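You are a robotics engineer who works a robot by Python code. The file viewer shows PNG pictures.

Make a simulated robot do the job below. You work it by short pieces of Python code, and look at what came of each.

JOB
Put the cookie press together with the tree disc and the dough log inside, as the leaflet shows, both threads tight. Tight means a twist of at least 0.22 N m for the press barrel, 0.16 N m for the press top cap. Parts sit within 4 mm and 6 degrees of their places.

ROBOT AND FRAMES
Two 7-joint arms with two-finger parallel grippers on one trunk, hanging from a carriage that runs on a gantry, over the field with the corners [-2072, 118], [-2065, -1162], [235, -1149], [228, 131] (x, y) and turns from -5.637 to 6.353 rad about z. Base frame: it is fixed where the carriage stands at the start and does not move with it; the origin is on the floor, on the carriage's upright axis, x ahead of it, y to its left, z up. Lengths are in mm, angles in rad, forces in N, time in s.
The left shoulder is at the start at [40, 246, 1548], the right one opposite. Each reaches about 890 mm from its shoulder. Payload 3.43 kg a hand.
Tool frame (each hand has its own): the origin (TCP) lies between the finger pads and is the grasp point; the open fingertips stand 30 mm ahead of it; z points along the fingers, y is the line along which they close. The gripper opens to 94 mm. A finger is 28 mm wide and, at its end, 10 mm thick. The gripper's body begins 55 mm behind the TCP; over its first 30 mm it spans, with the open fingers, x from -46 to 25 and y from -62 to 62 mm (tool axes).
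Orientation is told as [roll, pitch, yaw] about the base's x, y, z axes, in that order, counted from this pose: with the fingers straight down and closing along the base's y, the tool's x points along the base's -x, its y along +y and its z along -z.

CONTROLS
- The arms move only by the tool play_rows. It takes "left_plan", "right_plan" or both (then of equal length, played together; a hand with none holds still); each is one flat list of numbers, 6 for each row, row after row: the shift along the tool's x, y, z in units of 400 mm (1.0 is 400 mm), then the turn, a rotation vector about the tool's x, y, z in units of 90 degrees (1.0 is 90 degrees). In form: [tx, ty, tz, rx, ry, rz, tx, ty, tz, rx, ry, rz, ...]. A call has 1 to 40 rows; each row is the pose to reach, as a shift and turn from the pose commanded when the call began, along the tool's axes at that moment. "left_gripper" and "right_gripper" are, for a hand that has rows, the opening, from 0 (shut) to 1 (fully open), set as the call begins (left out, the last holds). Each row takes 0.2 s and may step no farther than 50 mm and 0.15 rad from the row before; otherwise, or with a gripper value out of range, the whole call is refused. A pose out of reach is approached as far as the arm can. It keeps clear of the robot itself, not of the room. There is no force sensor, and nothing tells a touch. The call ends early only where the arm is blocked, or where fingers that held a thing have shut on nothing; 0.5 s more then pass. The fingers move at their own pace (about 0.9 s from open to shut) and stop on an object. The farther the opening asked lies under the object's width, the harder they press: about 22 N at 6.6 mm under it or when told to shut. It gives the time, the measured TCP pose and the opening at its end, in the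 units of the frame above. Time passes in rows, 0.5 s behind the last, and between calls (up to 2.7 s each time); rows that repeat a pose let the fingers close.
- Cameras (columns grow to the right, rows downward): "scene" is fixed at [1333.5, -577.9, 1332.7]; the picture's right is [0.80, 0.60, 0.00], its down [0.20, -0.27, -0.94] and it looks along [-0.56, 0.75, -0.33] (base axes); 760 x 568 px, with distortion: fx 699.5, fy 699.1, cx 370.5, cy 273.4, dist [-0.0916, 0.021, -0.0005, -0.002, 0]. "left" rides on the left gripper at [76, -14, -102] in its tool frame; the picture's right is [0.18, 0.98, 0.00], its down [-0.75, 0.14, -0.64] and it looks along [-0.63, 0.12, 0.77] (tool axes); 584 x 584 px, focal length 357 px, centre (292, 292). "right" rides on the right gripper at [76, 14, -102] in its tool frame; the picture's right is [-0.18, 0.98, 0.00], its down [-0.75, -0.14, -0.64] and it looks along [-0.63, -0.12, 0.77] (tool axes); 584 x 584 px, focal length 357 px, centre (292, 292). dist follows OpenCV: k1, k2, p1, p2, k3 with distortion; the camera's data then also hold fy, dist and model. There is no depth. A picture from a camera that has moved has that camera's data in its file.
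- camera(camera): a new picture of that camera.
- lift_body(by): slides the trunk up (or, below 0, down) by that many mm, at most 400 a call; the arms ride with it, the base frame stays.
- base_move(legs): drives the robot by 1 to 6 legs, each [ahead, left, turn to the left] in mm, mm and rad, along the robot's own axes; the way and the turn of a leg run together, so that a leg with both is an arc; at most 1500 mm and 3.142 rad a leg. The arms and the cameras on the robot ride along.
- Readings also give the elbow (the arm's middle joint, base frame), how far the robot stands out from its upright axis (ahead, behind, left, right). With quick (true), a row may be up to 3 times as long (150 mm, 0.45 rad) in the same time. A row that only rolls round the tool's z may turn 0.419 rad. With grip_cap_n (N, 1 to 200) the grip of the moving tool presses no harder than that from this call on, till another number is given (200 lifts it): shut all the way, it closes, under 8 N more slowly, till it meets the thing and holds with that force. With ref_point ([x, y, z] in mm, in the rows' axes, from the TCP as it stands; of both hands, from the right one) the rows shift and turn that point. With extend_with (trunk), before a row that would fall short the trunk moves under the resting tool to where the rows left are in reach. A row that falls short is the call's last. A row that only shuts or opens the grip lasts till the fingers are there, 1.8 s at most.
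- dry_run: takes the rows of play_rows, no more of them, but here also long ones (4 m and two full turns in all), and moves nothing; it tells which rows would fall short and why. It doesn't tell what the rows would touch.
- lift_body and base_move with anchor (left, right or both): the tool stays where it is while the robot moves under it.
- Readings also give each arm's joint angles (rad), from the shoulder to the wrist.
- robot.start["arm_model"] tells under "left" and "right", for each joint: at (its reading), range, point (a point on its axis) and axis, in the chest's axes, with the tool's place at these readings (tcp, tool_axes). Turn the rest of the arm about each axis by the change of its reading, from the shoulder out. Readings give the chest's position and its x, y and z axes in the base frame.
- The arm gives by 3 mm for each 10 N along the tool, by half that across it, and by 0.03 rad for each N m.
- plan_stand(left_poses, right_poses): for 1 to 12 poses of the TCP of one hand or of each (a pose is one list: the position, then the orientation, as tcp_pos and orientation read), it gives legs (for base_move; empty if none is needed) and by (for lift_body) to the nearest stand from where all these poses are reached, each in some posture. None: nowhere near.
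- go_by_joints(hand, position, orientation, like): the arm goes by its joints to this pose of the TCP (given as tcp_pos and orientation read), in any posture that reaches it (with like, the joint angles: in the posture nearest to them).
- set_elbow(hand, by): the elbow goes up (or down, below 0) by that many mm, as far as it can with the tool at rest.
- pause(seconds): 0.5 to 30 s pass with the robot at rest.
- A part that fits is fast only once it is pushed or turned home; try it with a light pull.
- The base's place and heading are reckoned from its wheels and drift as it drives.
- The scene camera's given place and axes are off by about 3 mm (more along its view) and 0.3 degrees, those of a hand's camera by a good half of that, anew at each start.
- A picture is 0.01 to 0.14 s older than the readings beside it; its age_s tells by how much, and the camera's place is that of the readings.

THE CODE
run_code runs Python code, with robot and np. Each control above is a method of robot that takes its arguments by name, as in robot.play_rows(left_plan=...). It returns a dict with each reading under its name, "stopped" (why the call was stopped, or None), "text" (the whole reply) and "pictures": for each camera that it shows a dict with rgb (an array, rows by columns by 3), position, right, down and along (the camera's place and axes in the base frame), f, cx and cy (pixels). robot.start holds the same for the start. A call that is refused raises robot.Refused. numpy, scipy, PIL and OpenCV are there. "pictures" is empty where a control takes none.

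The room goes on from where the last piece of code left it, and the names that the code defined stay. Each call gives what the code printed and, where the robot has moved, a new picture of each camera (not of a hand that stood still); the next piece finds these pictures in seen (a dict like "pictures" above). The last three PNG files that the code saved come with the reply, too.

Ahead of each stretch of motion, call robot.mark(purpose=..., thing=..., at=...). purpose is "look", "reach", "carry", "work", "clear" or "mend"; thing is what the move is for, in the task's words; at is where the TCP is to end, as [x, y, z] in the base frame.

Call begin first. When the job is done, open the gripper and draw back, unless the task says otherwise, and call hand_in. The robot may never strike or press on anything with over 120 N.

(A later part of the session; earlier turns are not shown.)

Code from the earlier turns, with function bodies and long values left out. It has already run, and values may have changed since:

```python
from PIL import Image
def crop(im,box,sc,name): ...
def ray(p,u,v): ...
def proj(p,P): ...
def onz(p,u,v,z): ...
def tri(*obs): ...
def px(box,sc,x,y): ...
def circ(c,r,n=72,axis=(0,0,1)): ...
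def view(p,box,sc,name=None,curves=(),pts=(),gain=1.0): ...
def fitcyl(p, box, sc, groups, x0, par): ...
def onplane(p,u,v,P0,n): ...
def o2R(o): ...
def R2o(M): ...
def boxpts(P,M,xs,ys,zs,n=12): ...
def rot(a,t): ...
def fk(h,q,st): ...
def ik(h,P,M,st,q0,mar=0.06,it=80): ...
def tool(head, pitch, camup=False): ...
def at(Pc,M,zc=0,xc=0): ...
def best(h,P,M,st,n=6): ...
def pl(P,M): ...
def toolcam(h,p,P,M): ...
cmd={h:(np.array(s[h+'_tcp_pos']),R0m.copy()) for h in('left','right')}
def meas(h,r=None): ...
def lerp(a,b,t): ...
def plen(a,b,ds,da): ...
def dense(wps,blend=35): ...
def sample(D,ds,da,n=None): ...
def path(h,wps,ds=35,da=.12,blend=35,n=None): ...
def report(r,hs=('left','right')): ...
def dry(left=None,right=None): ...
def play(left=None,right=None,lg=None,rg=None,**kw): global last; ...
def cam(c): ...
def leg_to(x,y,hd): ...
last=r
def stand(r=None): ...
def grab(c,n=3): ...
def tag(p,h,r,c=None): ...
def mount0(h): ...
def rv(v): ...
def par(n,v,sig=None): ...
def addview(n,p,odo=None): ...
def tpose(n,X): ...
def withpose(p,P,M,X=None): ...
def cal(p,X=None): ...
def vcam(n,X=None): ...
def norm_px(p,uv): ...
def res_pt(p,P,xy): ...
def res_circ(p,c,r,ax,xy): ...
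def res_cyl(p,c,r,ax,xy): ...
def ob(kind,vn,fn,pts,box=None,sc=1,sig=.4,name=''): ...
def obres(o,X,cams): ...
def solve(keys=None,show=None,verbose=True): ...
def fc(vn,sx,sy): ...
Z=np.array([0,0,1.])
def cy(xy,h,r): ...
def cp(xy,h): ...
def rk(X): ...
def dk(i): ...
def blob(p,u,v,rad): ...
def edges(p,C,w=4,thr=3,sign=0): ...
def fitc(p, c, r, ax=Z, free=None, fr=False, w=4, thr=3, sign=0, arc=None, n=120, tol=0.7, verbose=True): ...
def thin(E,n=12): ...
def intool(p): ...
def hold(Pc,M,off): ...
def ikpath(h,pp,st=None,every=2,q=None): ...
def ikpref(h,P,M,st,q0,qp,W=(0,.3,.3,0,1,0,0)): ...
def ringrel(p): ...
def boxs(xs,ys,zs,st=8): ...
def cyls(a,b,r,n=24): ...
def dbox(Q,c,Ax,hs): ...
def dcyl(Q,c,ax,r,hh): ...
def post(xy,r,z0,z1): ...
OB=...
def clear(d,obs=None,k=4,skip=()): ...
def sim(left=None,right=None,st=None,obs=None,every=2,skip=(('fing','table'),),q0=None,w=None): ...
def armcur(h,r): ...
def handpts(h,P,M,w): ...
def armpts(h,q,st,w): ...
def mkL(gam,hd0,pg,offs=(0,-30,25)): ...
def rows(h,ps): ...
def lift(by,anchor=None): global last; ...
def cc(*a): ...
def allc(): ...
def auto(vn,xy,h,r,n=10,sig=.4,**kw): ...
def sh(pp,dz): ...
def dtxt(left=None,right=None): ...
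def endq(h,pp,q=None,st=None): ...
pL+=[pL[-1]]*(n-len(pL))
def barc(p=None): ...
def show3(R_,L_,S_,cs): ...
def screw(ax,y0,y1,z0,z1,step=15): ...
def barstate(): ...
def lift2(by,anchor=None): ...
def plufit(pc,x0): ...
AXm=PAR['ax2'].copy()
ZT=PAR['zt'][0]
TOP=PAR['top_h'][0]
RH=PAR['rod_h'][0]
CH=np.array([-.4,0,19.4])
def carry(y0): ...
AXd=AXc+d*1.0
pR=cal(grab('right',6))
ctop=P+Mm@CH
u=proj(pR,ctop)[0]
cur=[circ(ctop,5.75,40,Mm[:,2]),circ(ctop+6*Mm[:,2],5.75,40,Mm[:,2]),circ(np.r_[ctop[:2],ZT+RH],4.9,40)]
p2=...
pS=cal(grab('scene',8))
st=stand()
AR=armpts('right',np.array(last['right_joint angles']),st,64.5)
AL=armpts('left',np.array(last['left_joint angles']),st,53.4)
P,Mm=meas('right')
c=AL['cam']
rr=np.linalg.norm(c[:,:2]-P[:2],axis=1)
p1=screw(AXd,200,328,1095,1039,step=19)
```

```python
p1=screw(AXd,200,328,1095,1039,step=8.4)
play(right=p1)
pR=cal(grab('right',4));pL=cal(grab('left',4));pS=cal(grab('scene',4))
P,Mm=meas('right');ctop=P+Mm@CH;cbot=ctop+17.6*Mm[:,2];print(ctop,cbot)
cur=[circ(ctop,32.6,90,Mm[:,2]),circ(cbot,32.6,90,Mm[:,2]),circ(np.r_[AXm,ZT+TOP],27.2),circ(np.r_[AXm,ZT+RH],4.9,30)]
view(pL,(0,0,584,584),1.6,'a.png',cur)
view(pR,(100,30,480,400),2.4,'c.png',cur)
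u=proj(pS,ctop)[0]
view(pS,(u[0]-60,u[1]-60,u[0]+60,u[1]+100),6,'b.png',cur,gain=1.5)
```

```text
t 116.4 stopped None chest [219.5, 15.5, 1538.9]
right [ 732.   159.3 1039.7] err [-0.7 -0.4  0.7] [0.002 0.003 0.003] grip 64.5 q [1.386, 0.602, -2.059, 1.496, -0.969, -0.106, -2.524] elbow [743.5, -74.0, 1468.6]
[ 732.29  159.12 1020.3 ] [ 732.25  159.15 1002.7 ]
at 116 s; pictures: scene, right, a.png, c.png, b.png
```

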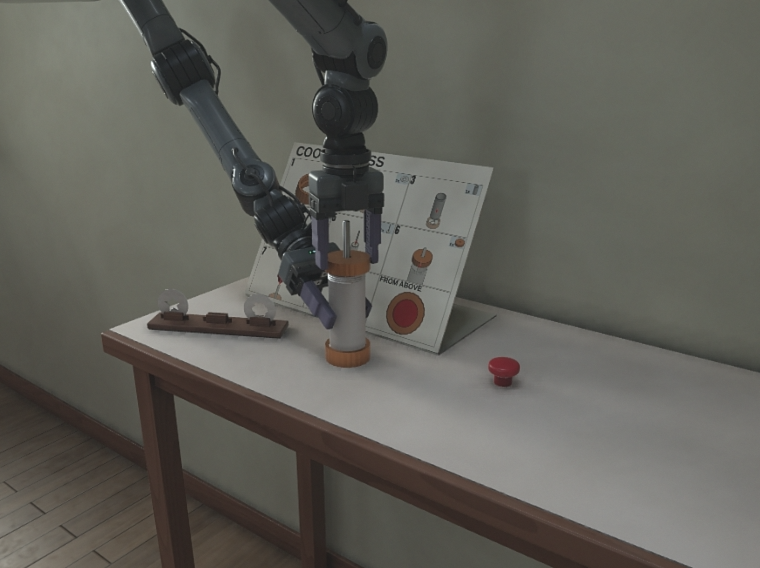

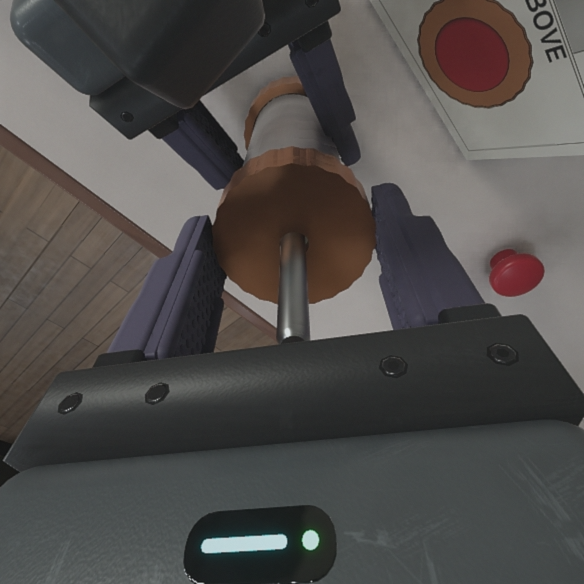

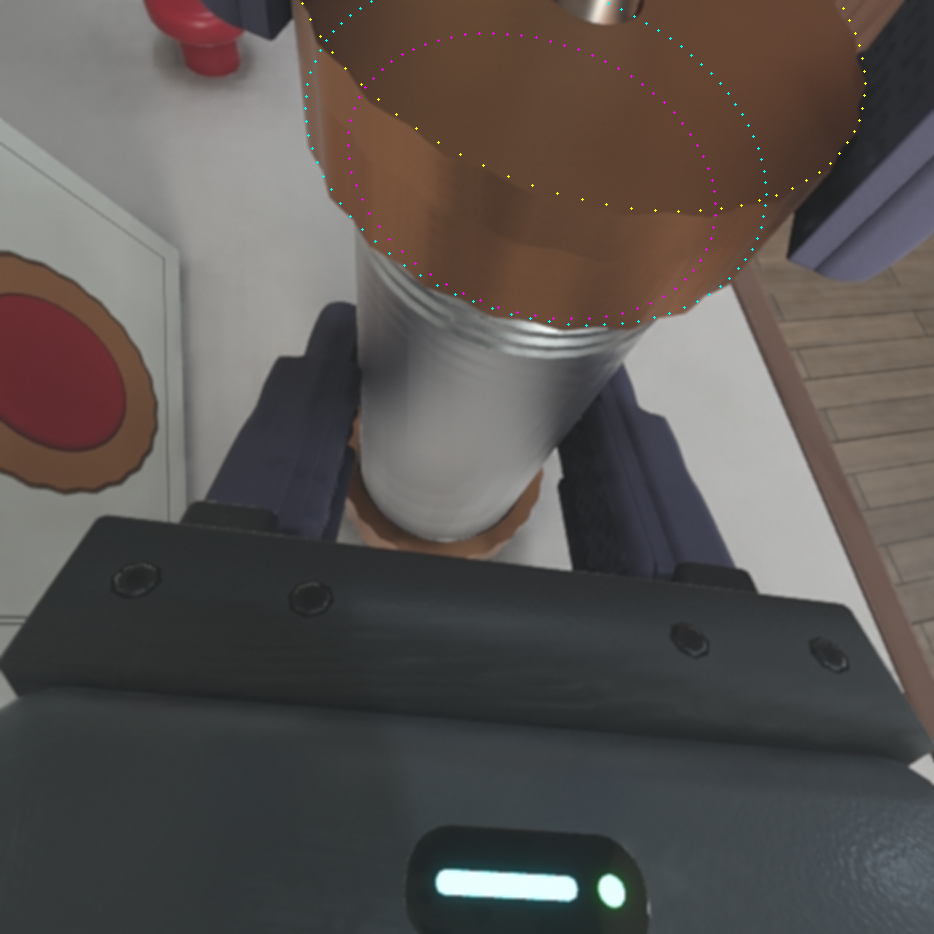

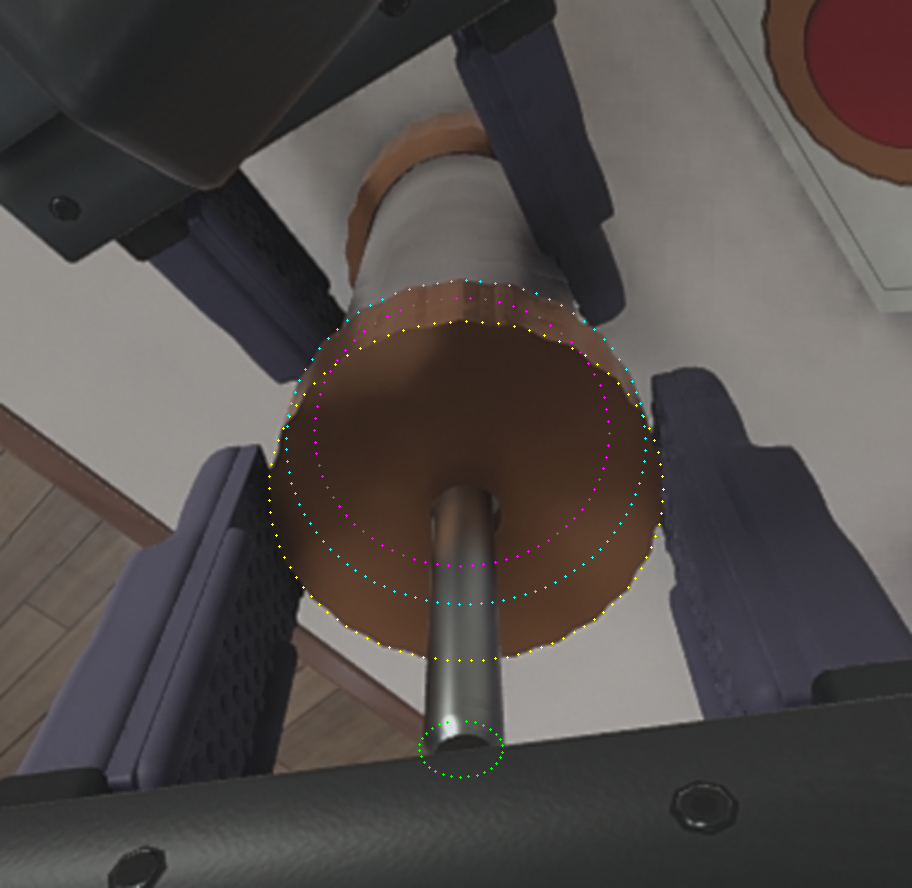

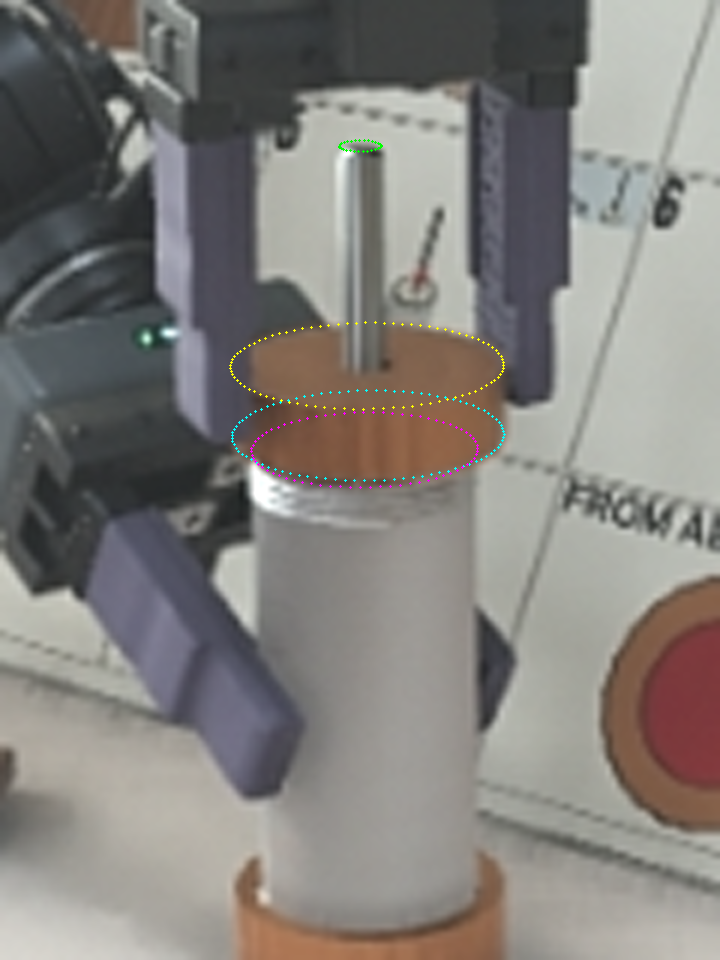

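```python
AXe=AXd+[-1.2,0.2]
M=tool(328,90)
play(right=[(np.r_[AXe,z],M) for z in (1037,1034,1031,1029,1028)])
def capview(tag=''):
    global pL,pS,pR,ctop
    pR=cal(grab('right',3));pL=cal(grab('left',3));pS=cal(grab('scene',4))
    P,Mm=meas('right');ctop=P+Mm@CH;cbot=ctop+17.6*Mm[:,2];print('cap top by hand',ctop,ctop[2]-ZT,'left',meas('left')[0])
    cur=[circ(ctop,32.6,90,Mm[:,2]),circ(cbot,32.6,90,Mm[:,2]),circ(np.r_[AXm,ZT+TOP],27.2),circ(np.r_[AXm,ZT+RH],4.9,30)]
    view(pL,(100,0,584,400),2,'a.png',cur[:2])
    u=proj(pS,np.r_[AXm,ZT+150])[0]
    view(pS,(u[0]-60,u[1]-70,u[0]+60,u[1]+115),5,'b.png',cur[:2]+cur[3:],gain=1.5)
capview()
```

```text
t 117.7 stopped None chest [219.6, 15.4, 1539.0]
right [ 730.7  160.4 1030.8] err [-0.8  0.5  2.8] [0.002 0.003 0.003] grip 64.5 q [1.368, 0.592, -2.063, 1.475, -0.953, -0.11, -2.531] elbow [741.0, -66.8, 1466.4]
cap top by hand [ 730.99  160.22 1011.4 ] 151.181901192718 left [712.1 164.5 941.1]
at 118 s; pictures: scene, right, a.png, b.png
```

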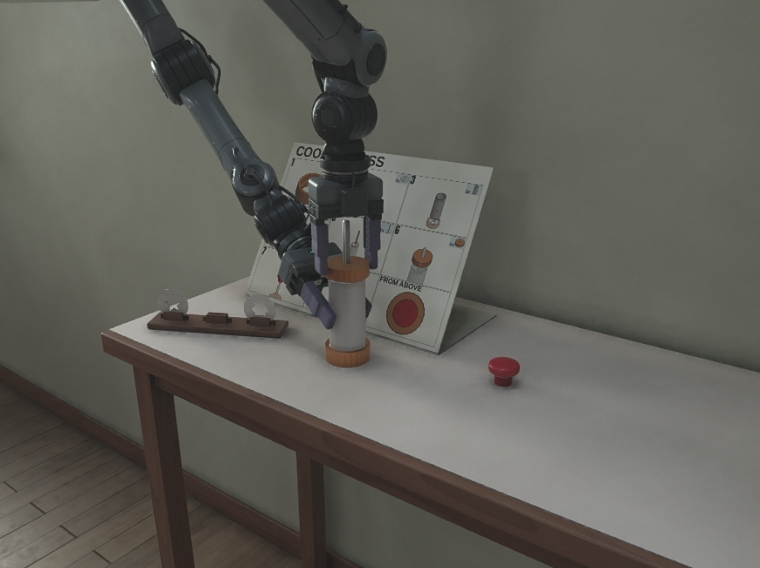

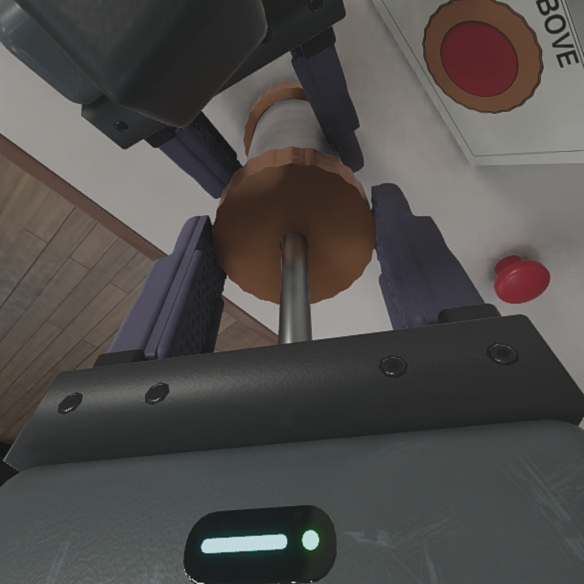

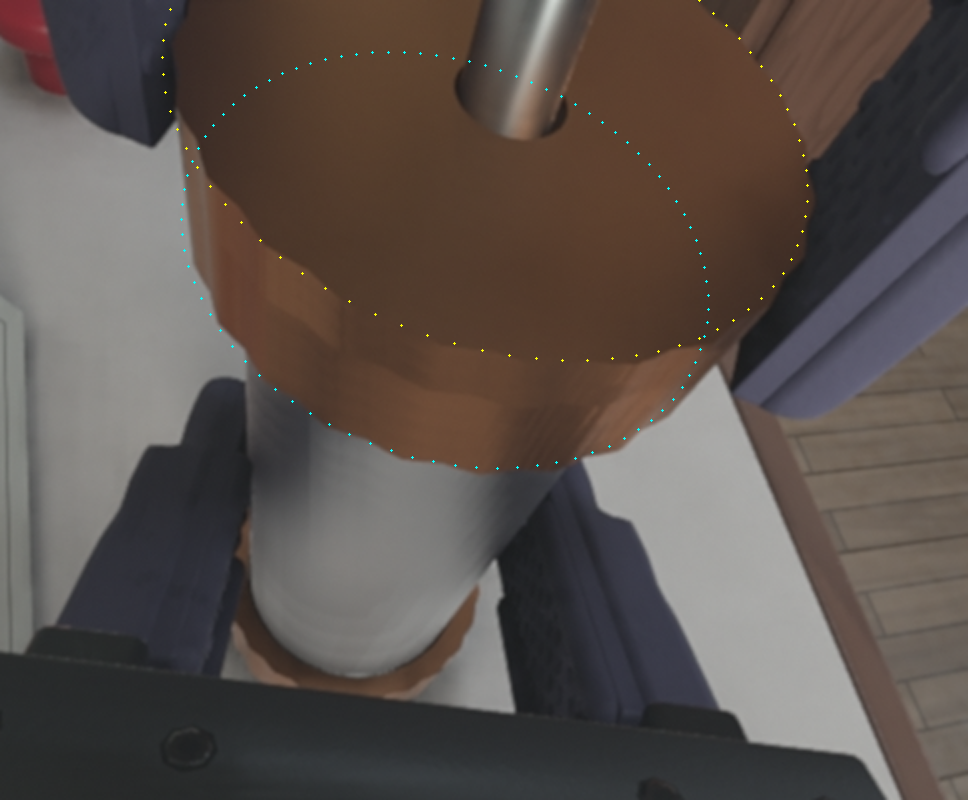

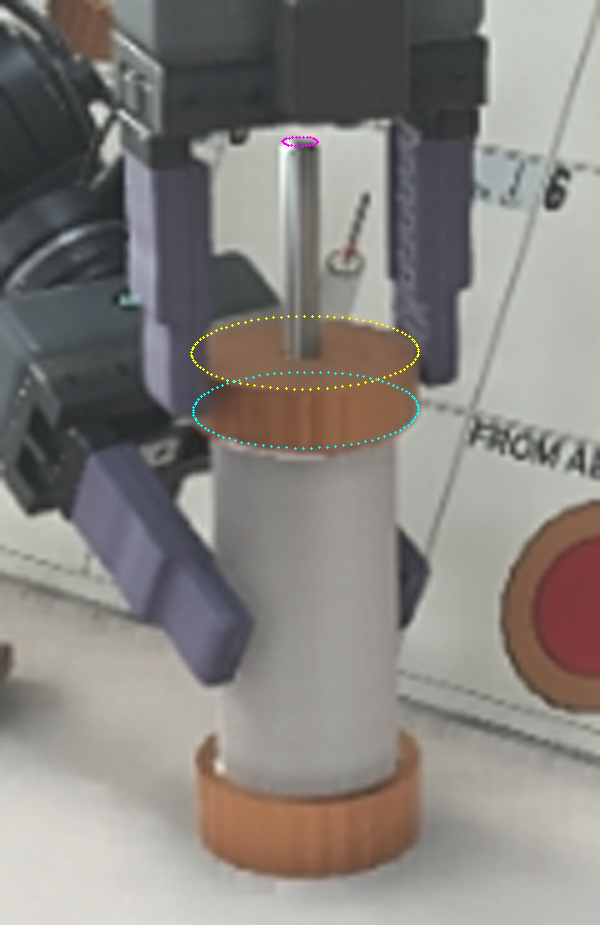

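```python
pL0=pL
robot.mark(purpose='work',thing='press top cap',at=[*AXe,1025.5])
p2=screw(AXe,328,-4,1028,1025.6,step=21)
print(dtxt(right=p2))
play(right=p2)
capview()
```

```text
every row is in reach
t 121.5 stopped None chest [220.3, 14.8, 1538.0]
right [ 731.   158.8 1025.9] err [-0.5 -1.1  0.3] [-0.003  0.002 -0.001] grip 63.8 q [0.82, 0.616, -1.138, 1.356, -1.372, -0.56, 2.925] elbow [695.0, -120.1, 1349.0]
cap top by hand [ 731.36  158.72 1006.5 ] 146.28233999126394 left [712.1 164.6 941. ]
at 121 s; pictures: scene, right, a.png, b.png
```

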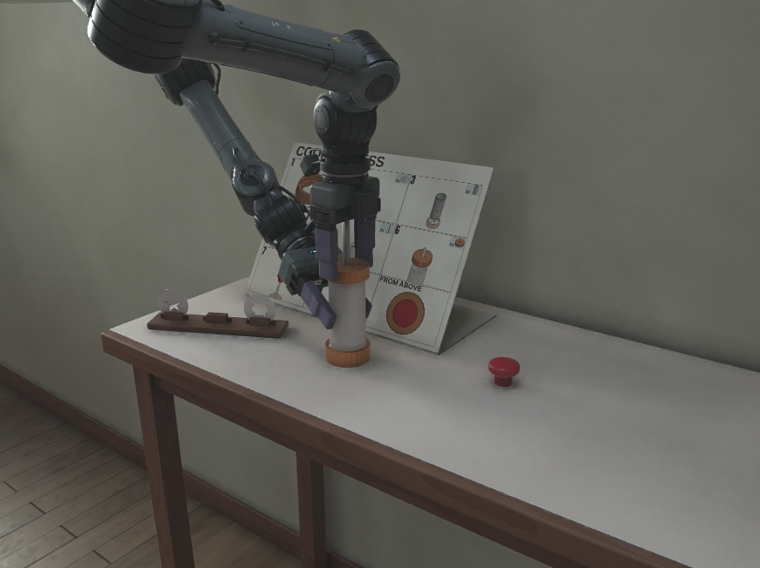

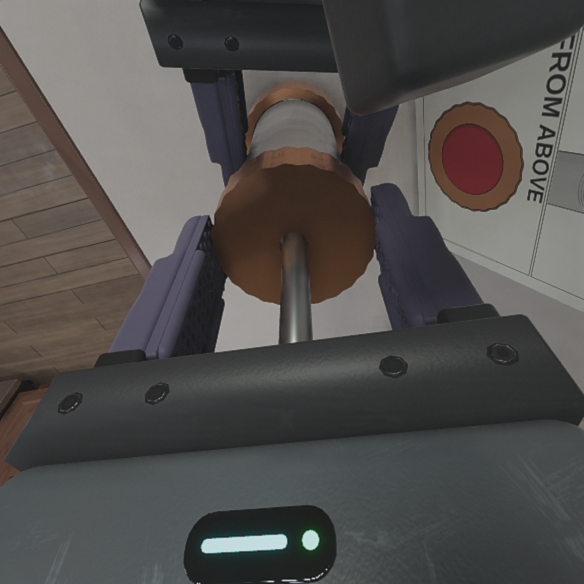

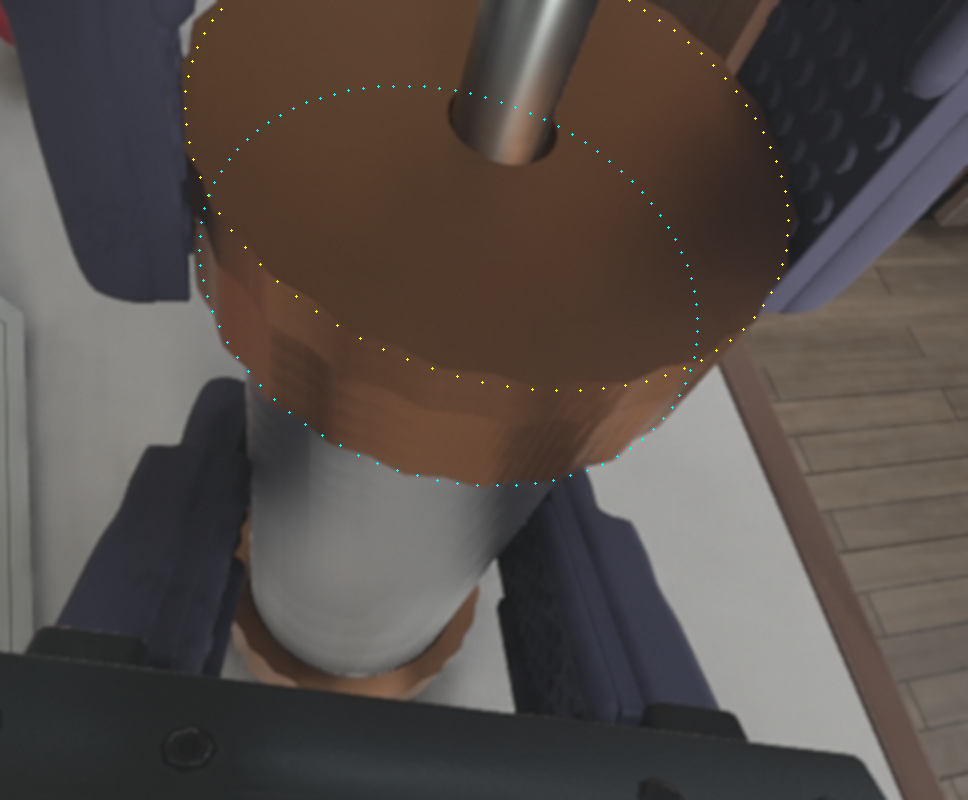

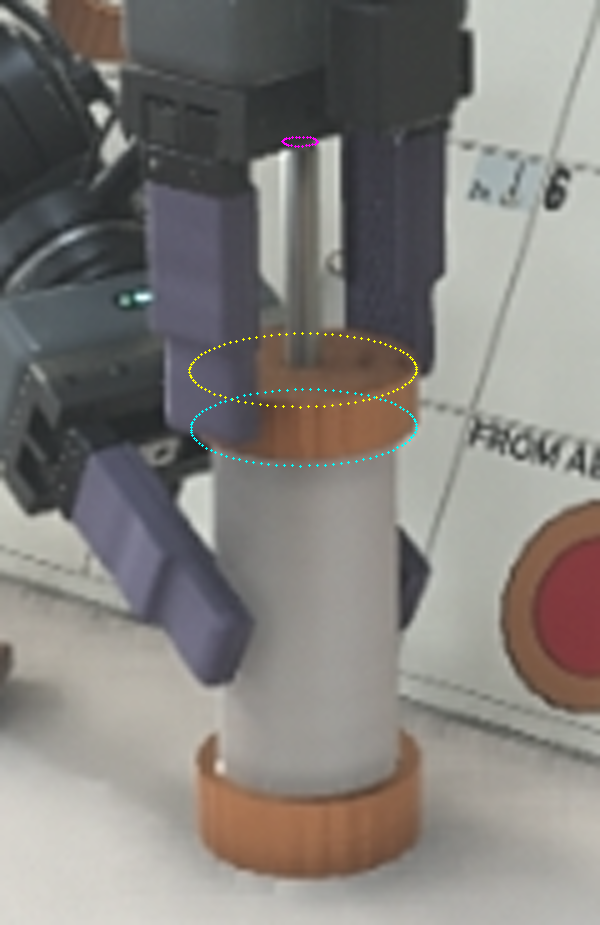

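```python
def caph(p,h0):
    c,r,E=fitc(p,np.r_[AXm+[.3,-.1],ZT+h0],5.85,free=[Z],w=5,thr=2,arc=(60,260),verbose=False)
    c2,r2,E=fitc(p,np.r_[AXm+[.3,-.1],ZT+h0-17.6],32.6,free=[Z],w=6,thr=3,arc=(110,220),verbose=False)
    return round(c[2]-ZT,2),round(c2[2]-ZT+17.6,2)
print(caph(pL0,150.5),caph(pL,147.3));pL1=pL
zc=1026.6
pb=[(np.r_[AXe,1026],tool(-4,90))]*2+screw(AXe,-4,328,1026,zc,step=22)
print(dtxt(right=pb))
q=sim(right=pb,every=1,obs={k:v for k,v in OB.items() if k in('leaf','wall')},w={'right':72})
```

```text
(np.float64(150.5), np.float64(150.21)) (np.float64(147.6), np.float64(147.29))
every row is in reach
0 r [ 732.  160. 1026.] [ 0.82  0.61 -1.14  1.35 -1.37 -0.56  2.92] 0.0 [(100.3, 'fing', 'leaf')] gap 33
1 r [ 732.  160. 1026.] [ 0.82  0.61 -1.14  1.35 -1.37 -0.56  2.92] 0.0 [(100.3, 'fing', 'leaf')] gap 33
2 r [ 732.  160. 1026.] [ 0.84  0.62 -1.17  1.36 -1.36 -0.55  2.75] 0.001 [(100.2, 'fing', 'leaf')] gap 27
3 r [ 732.  160. 1026.] [ 0.87  0.63 -1.23  1.36 -1.33 -0.51  2.41] 0.0 [(100.0, 'fing', 'leaf')] gap 16
4 r [ 732.  160. 1026.] [ 0.91  0.64 -1.29  1.37 -1.31 -0.48  2.07] 0.0 [(105.2, 'fing', 'leaf')] gap 9
5 r [ 732.  160. 1026.] [ 0.94  0.64 -1.35  1.38 -1.28 -0.44  1.72] 0.0 [(115.2, 'fing', 'leaf')] gap 9
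6 r [ 732.  160. 1026.] [ 0.98  0.65 -1.42  1.39 -1.26 -0.41  1.38] 0.0 [(128.6, 'fing', 'leaf')] gap 8
7 r [ 732.  160. 1026.] [ 1.02  0.65 -1.48  1.39 -1.23 -0.38  1.04] 0.0 [(116.3, 'fing', 'leaf')] gap 13
8 r [ 732.  160. 1026.] [ 1.06  0.65 -1.55  1.4  -1.2  -0.35  0.7 ] 0.0 [(106.0, 'fing', 'leaf')] gap 20
9 r [ 732.  160. 1026.] [ 1.09  0.65 -1.61  1.41 -1.17 -0.32  0.36] 0.0 [(100.3, 'fing', 'leaf')] gap 22
10 r [ 732.  160. 1026.] [ 1.14  0.65 -1.68  1.42 -1.14 -0.28  0.03] 0.0 [(100.0, 'fing', 'leaf')] gap 21
11 r [ 732.  160. 1026.] [ 1.18  0.64 -1.75  1.43 -1.11 -0.25 -0.31] 0.0 [(99.6, 'fing', 'leaf')] gap 21
12 r [ 732.  160. 1026.] [ 1.22  0.63 -1.82  1.43 -1.08 -0.22 -0.64] 0.0 [(101.2, 'fing', 'leaf')] gap 13
13 r [ 732.  160. 1026.] [ 1.26  0.62 -1.89  1.44 -1.04 -0.19 -0.98] 0.0 [(108.2, 'fing', 'leaf')] gap 8
14 r [ 732.  160. 1026.] [ 1.3   0.61 -1.96  1.45 -1.   -0.15 -1.31] 0.0 [(119.4, 'fing', 'leaf')] gap 9
15 r [ 732.  160. 1027.] [ 1.35  0.59 -2.04  1.46 -0.96 -0.12 -1.64] 0.0 [(119.6, 'cam', 'leaf')] gap 10
16 r [ 732.  160. 1027.] [ 1.39  0.57 -2.12  1.47 -0.92 -0.09 -1.97] 0.0 [(112.6, 'fing', 'leaf')] gap 15
17 r [ 732.  160. 1027.] [ 1.43  0.55 -2.19  1.48 -0.87 -0.06 -2.29] 0.0 [(103.7, 'fing', 'leaf')] gap 24
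18 r [ 732.  160. 1027.] [ 1.45  0.54 -2.23  1.48 -0.84 -0.04 -2.45] 0.0 [(101.1, 'fing', 'leaf')] gap 31
at 121 s; pictures: scene
```

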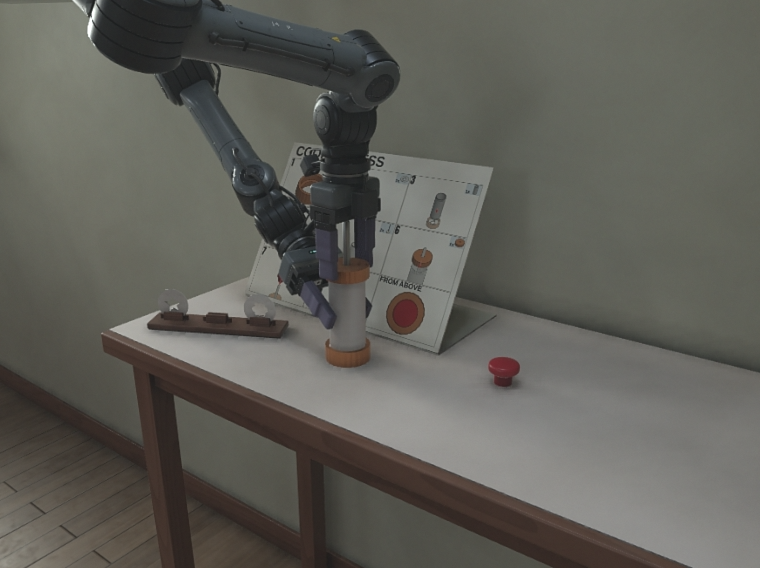

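```python
for y0 in (352,346,340,328):
    pb=[cmd['right']]+screw(AXe,-4,y0,1025.6,1027,step=22)
    t=dtxt(right=pb+screw(AXe,y0,-5,1027,1024,step=22));print(y0,t)
    if t.startswith('every'):break
robot.mark(purpose='reach',thing='press top cap',at=[*AXe,1027])
play(right=pb,rg=71.5)
play(right=[cmd['right']],rg=0)
capview();print(caph(pL,147.3));pL2=pL;pR2=pR
```

```text
352 every row is in reach
t 126.1 stopped None chest [220.4, 14.8, 1538.0]
right [ 730.5  159.1 1025.9] err [-1.  -0.8 -1.1] [ 0.002 -0.     0.004] grip 71.2 q [1.494, 0.511, -2.306, 1.499, -0.794, -0.017, -2.834] elbow [738.5, -43.8, 1494.0]
t 127.3 stopped None chest [220.3, 14.8, 1538.1]
right [ 730.7  158.9 1026. ] err [-0.8 -1.  -1. ] [-0.001  0.002  0.004] grip 64.7 q [1.494, 0.51, -2.306, 1.496, -0.798, -0.012, -2.836] elbow [734.9, -41.2, 1491.8]
cap top by hand [ 731.06  158.83 1006.6 ] 146.38226239148366 left [713.8 164.4 943. ]
(np.float64(145.32), np.float64(146.67))
at 127 s; pictures: scene, right, a.png, b.png
```

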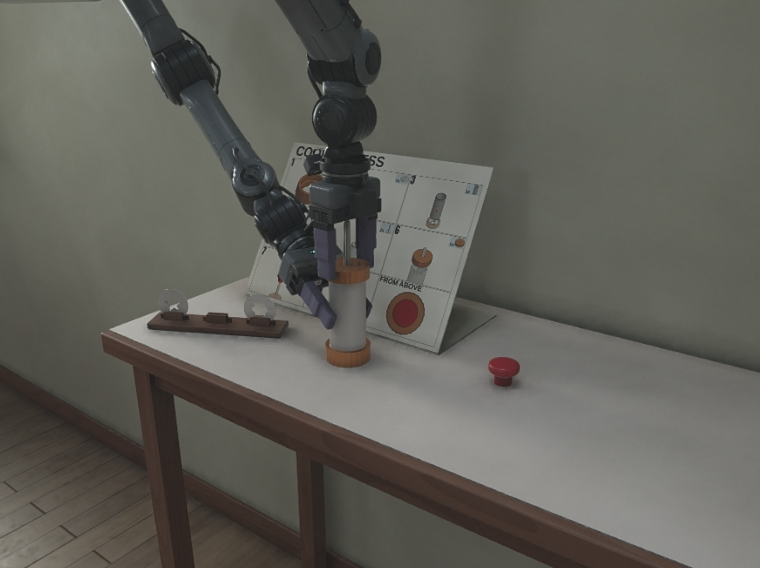

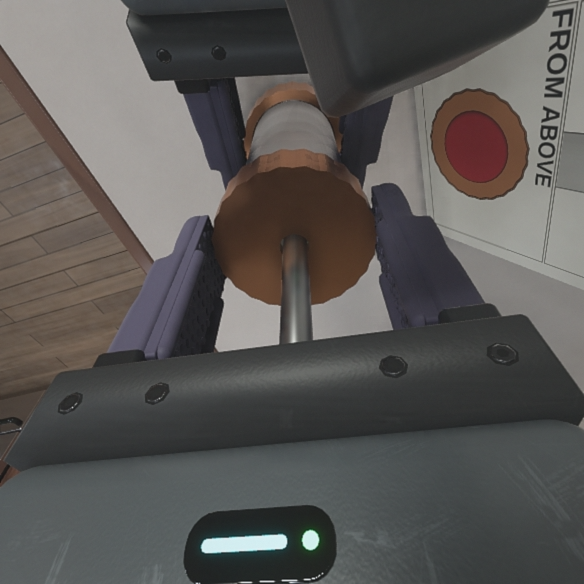

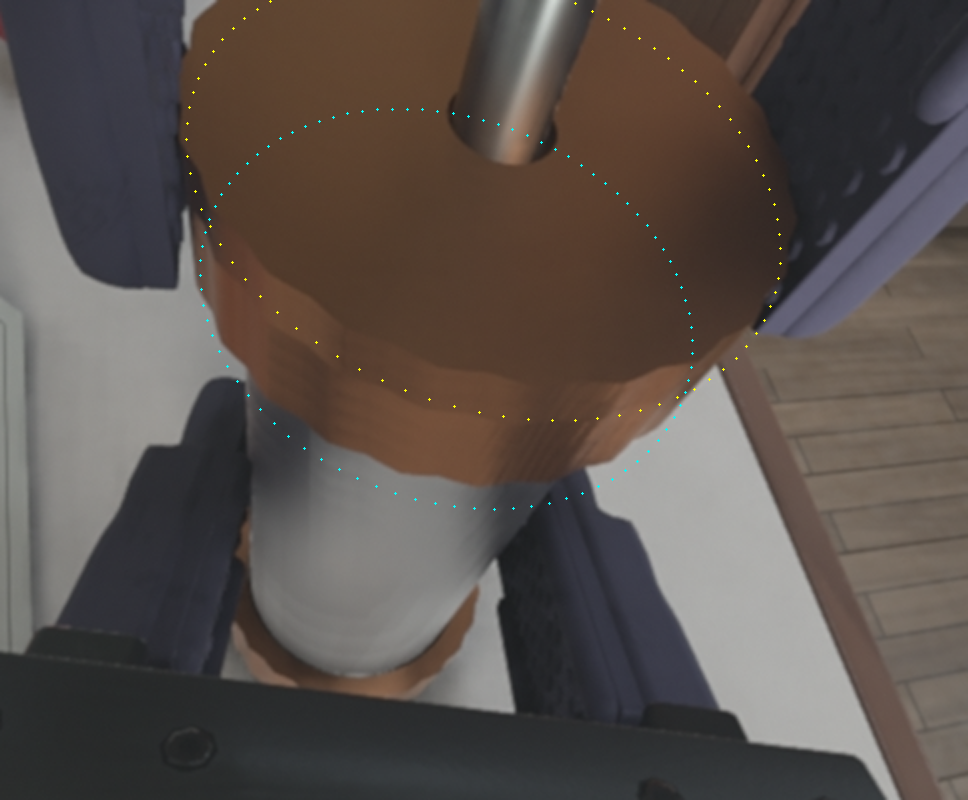

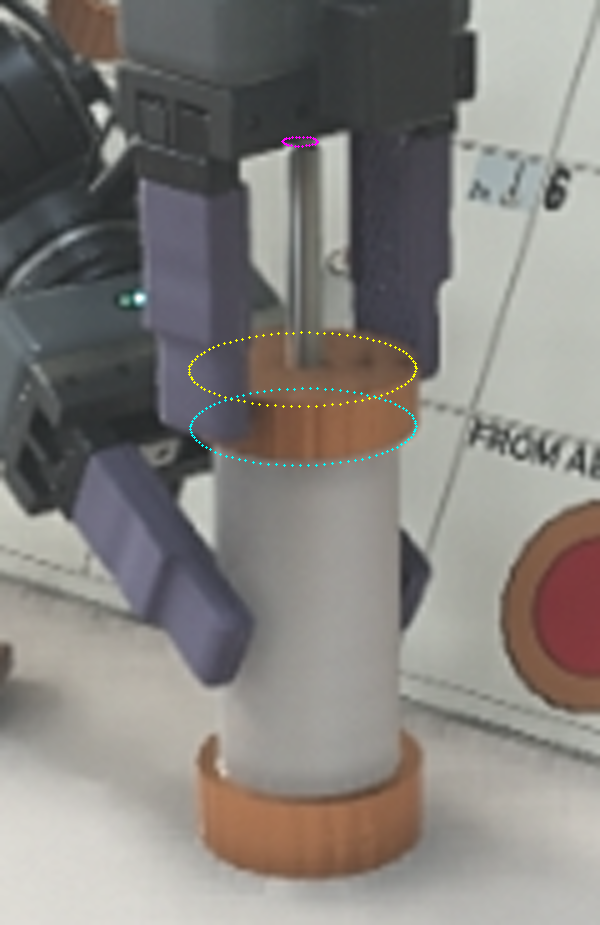

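```python
def fixL(p): d=dict(pL1);d['rgb']=p['rgb'];return d
print(caph(fixL(pL2),147.3))
robot.mark(purpose='work',thing='press top cap',at=[*AXe,1024])
play(right=screw(AXe,352,-5,1027,1024,step=20))
capview();print(caph(fixL(pL),144.6));pL3=pL;pR3=pR
report(last,['left'])
Image.fromarray(np.hstack([view(p,(190,70,400,320),3,gain=1.6) for p in (pR2,pR3)])).save('c.png')
```

```text
(np.float64(147.62), np.float64(147.27))
t 131.5 stopped None chest [220.3, 14.7, 1538.4]
right [ 730.6  159.4 1023.7] err [-0.9 -0.5 -0.3] [-0.003 -0.002 -0.003] grip 64.5 q [0.829, 0.616, -1.162, 1.354, -1.356, -0.553, 2.946] elbow [694.8, -118.1, 1348.7]
cap top by hand [ 731.03  159.3  1004.3 ] 144.08393999019722 left [713.3 164.3 942.9]
(np.float64(144.62), np.float64(144.19))
t 131.5 stopped None chest [220.3, 14.7, 1538.4]
left [713.3 164.3 942.9] err [0.2 0.1 1. ] [0.001 0.002 0.001] grip 53.4 q [0.499, -0.206, -1.311, 0.571, 0.021, 0.11, -2.634] elbow [273.5, 260.3, 1255.7]
at 131 s; pictures: scene, a.png, b.png, c.png
```

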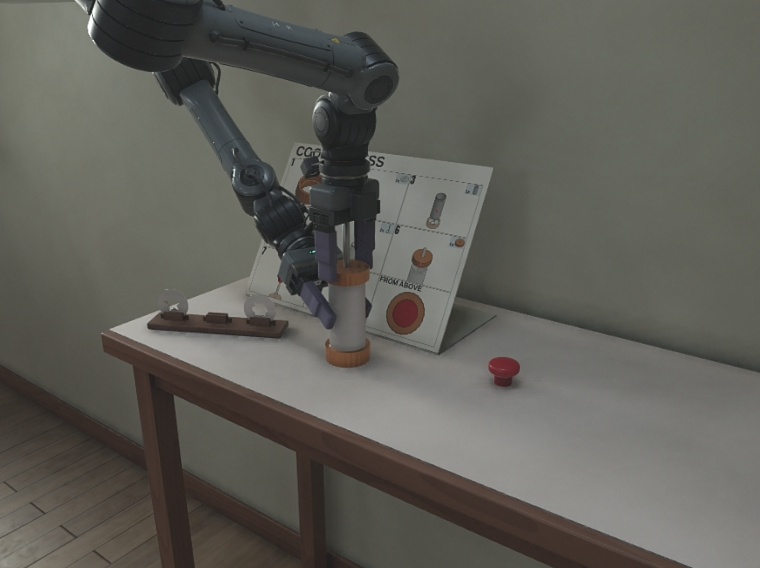

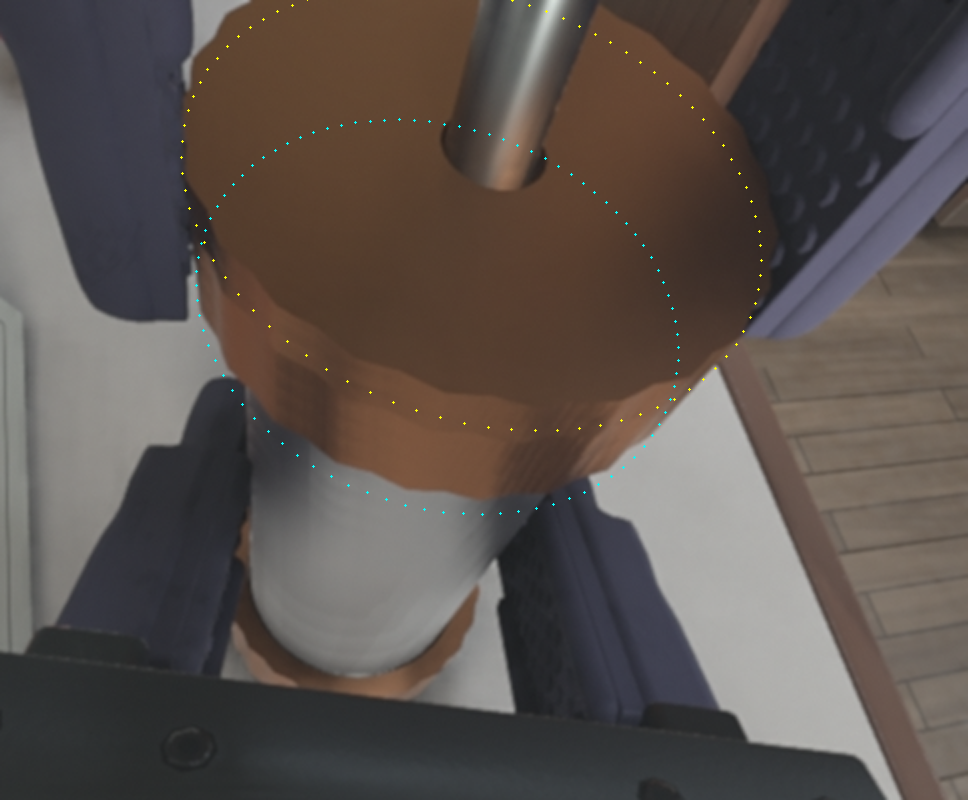

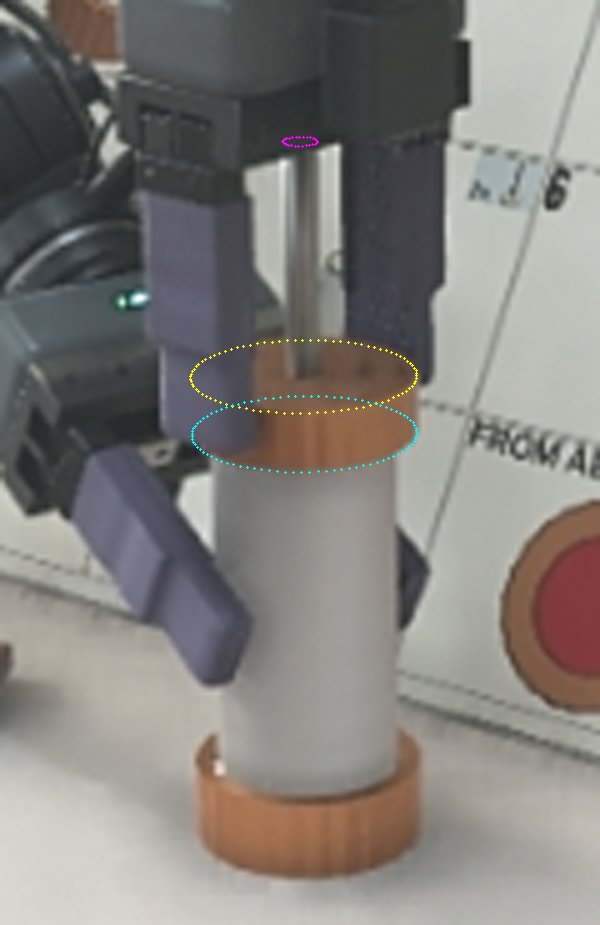

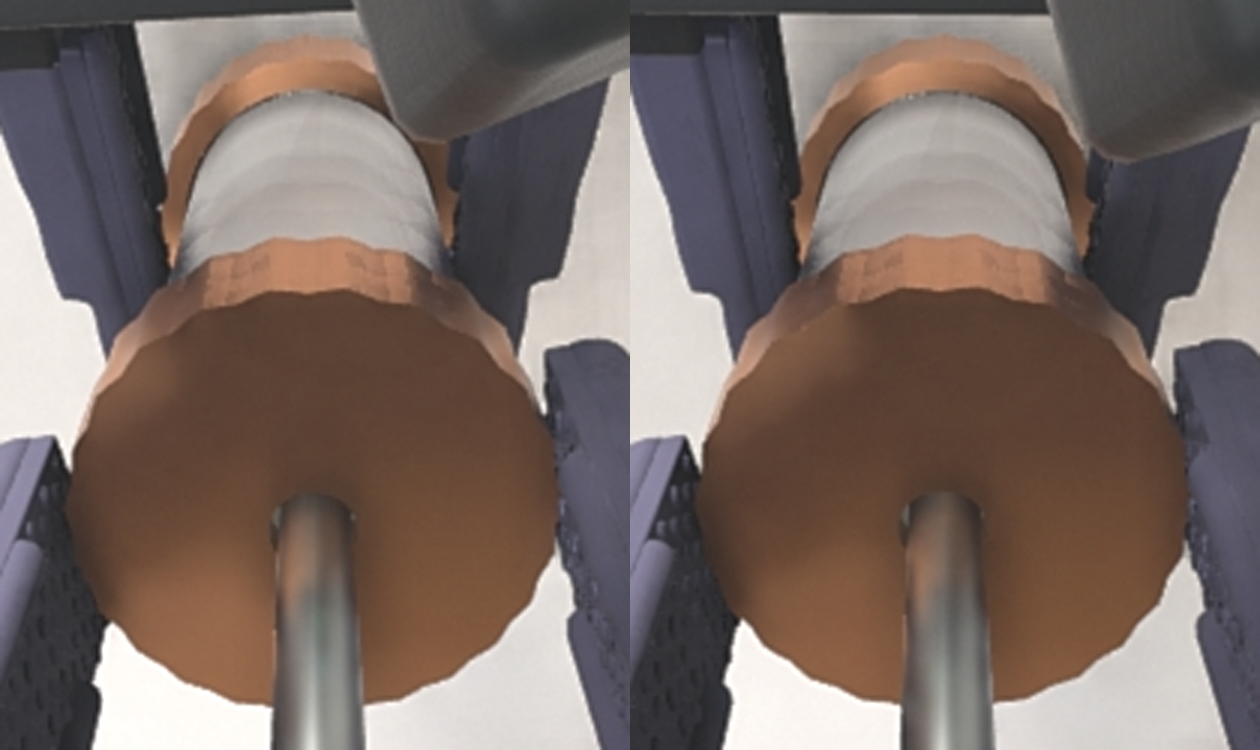

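```python
robot.mark(purpose='reach',thing='press top cap',at=[*AXe,1024.6])
play(right=[cmd['right']]+screw(AXe,-5,100,1024,1024.6,step=21),rg=71.5)
play(right=[cmd['right']],rg=0)
pR4=cal(grab('right',3));pL4=cal(grab('left',3))
robot.mark(purpose='work',thing='press top cap',at=[*AXe,1024.2])
play(right=screw(AXe,100,48,1024.6,1024.2,step=9))
capview();print(caph(fixL(pL),144.4));pL5=pL;pR5=pR
report(last,['left'])
Image.fromarray(np.hstack([view(p,(190,70,400,320),3,gain=1.6) for p in (pR4,pR5)])).save('c.png')
Image.fromarray(np.hstack([view(p,(150,0,520,380),2,gain=1.6) for p in (pL4,pL5)])).save('a.png')
```

```text
t 133.6 stopped None chest [220.9, 14.9, 1537.8]
right [ 731.2  160.6 1025.3] err [-0.3  0.7  0.7] [0.003 0.002 0.002] grip 71.6 q [1.002, 0.649, -1.463, 1.389, -1.229, -0.386, 1.204] elbow [719.4, -110.4, 1383.6]
t 134.8 stopped None chest [220.9, 14.8, 1537.8]
right [ 731.3  160.5 1025.2] err [-0.2  0.6  0.6] [0.003 0.002 0.002] grip 64.1 q [1.002, 0.649, -1.463, 1.389, -1.229, -0.386, 1.204] elbow [716.4, -112.6, 1384.8]
t 136.6 stopped None chest [220.8, 14.9, 1537.9]
right [ 730.3  159.6 1024.9] err [-1.2 -0.3  0.7] [ 0.004 -0.     0.016] grip 64.1 q [0.908, 0.639, -1.306, 1.372, -1.293, -0.471, 2.047] elbow [705.3, -116.0, 1365.4]
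cap top by hand [ 730.57  159.97 1005.5 ] 145.28433998893058 left [711.9 164.1 941. ]
(np.float64(144.4), np.float64(142.42))
t 136.6 stopped None chest [220.8, 14.9, 1537.9]
left [711.9 164.1 941. ] err [-1.2 -0.1 -0.9] [-0.001  0.002 -0.016] grip 52.3 q [0.506, -0.204, -1.314, 0.565, 0.009, 0.122, -2.634] elbow [273.9, 263.6, 1258.4]
at 137 s; pictures: scene, right, b.png, c.png, a.png
```

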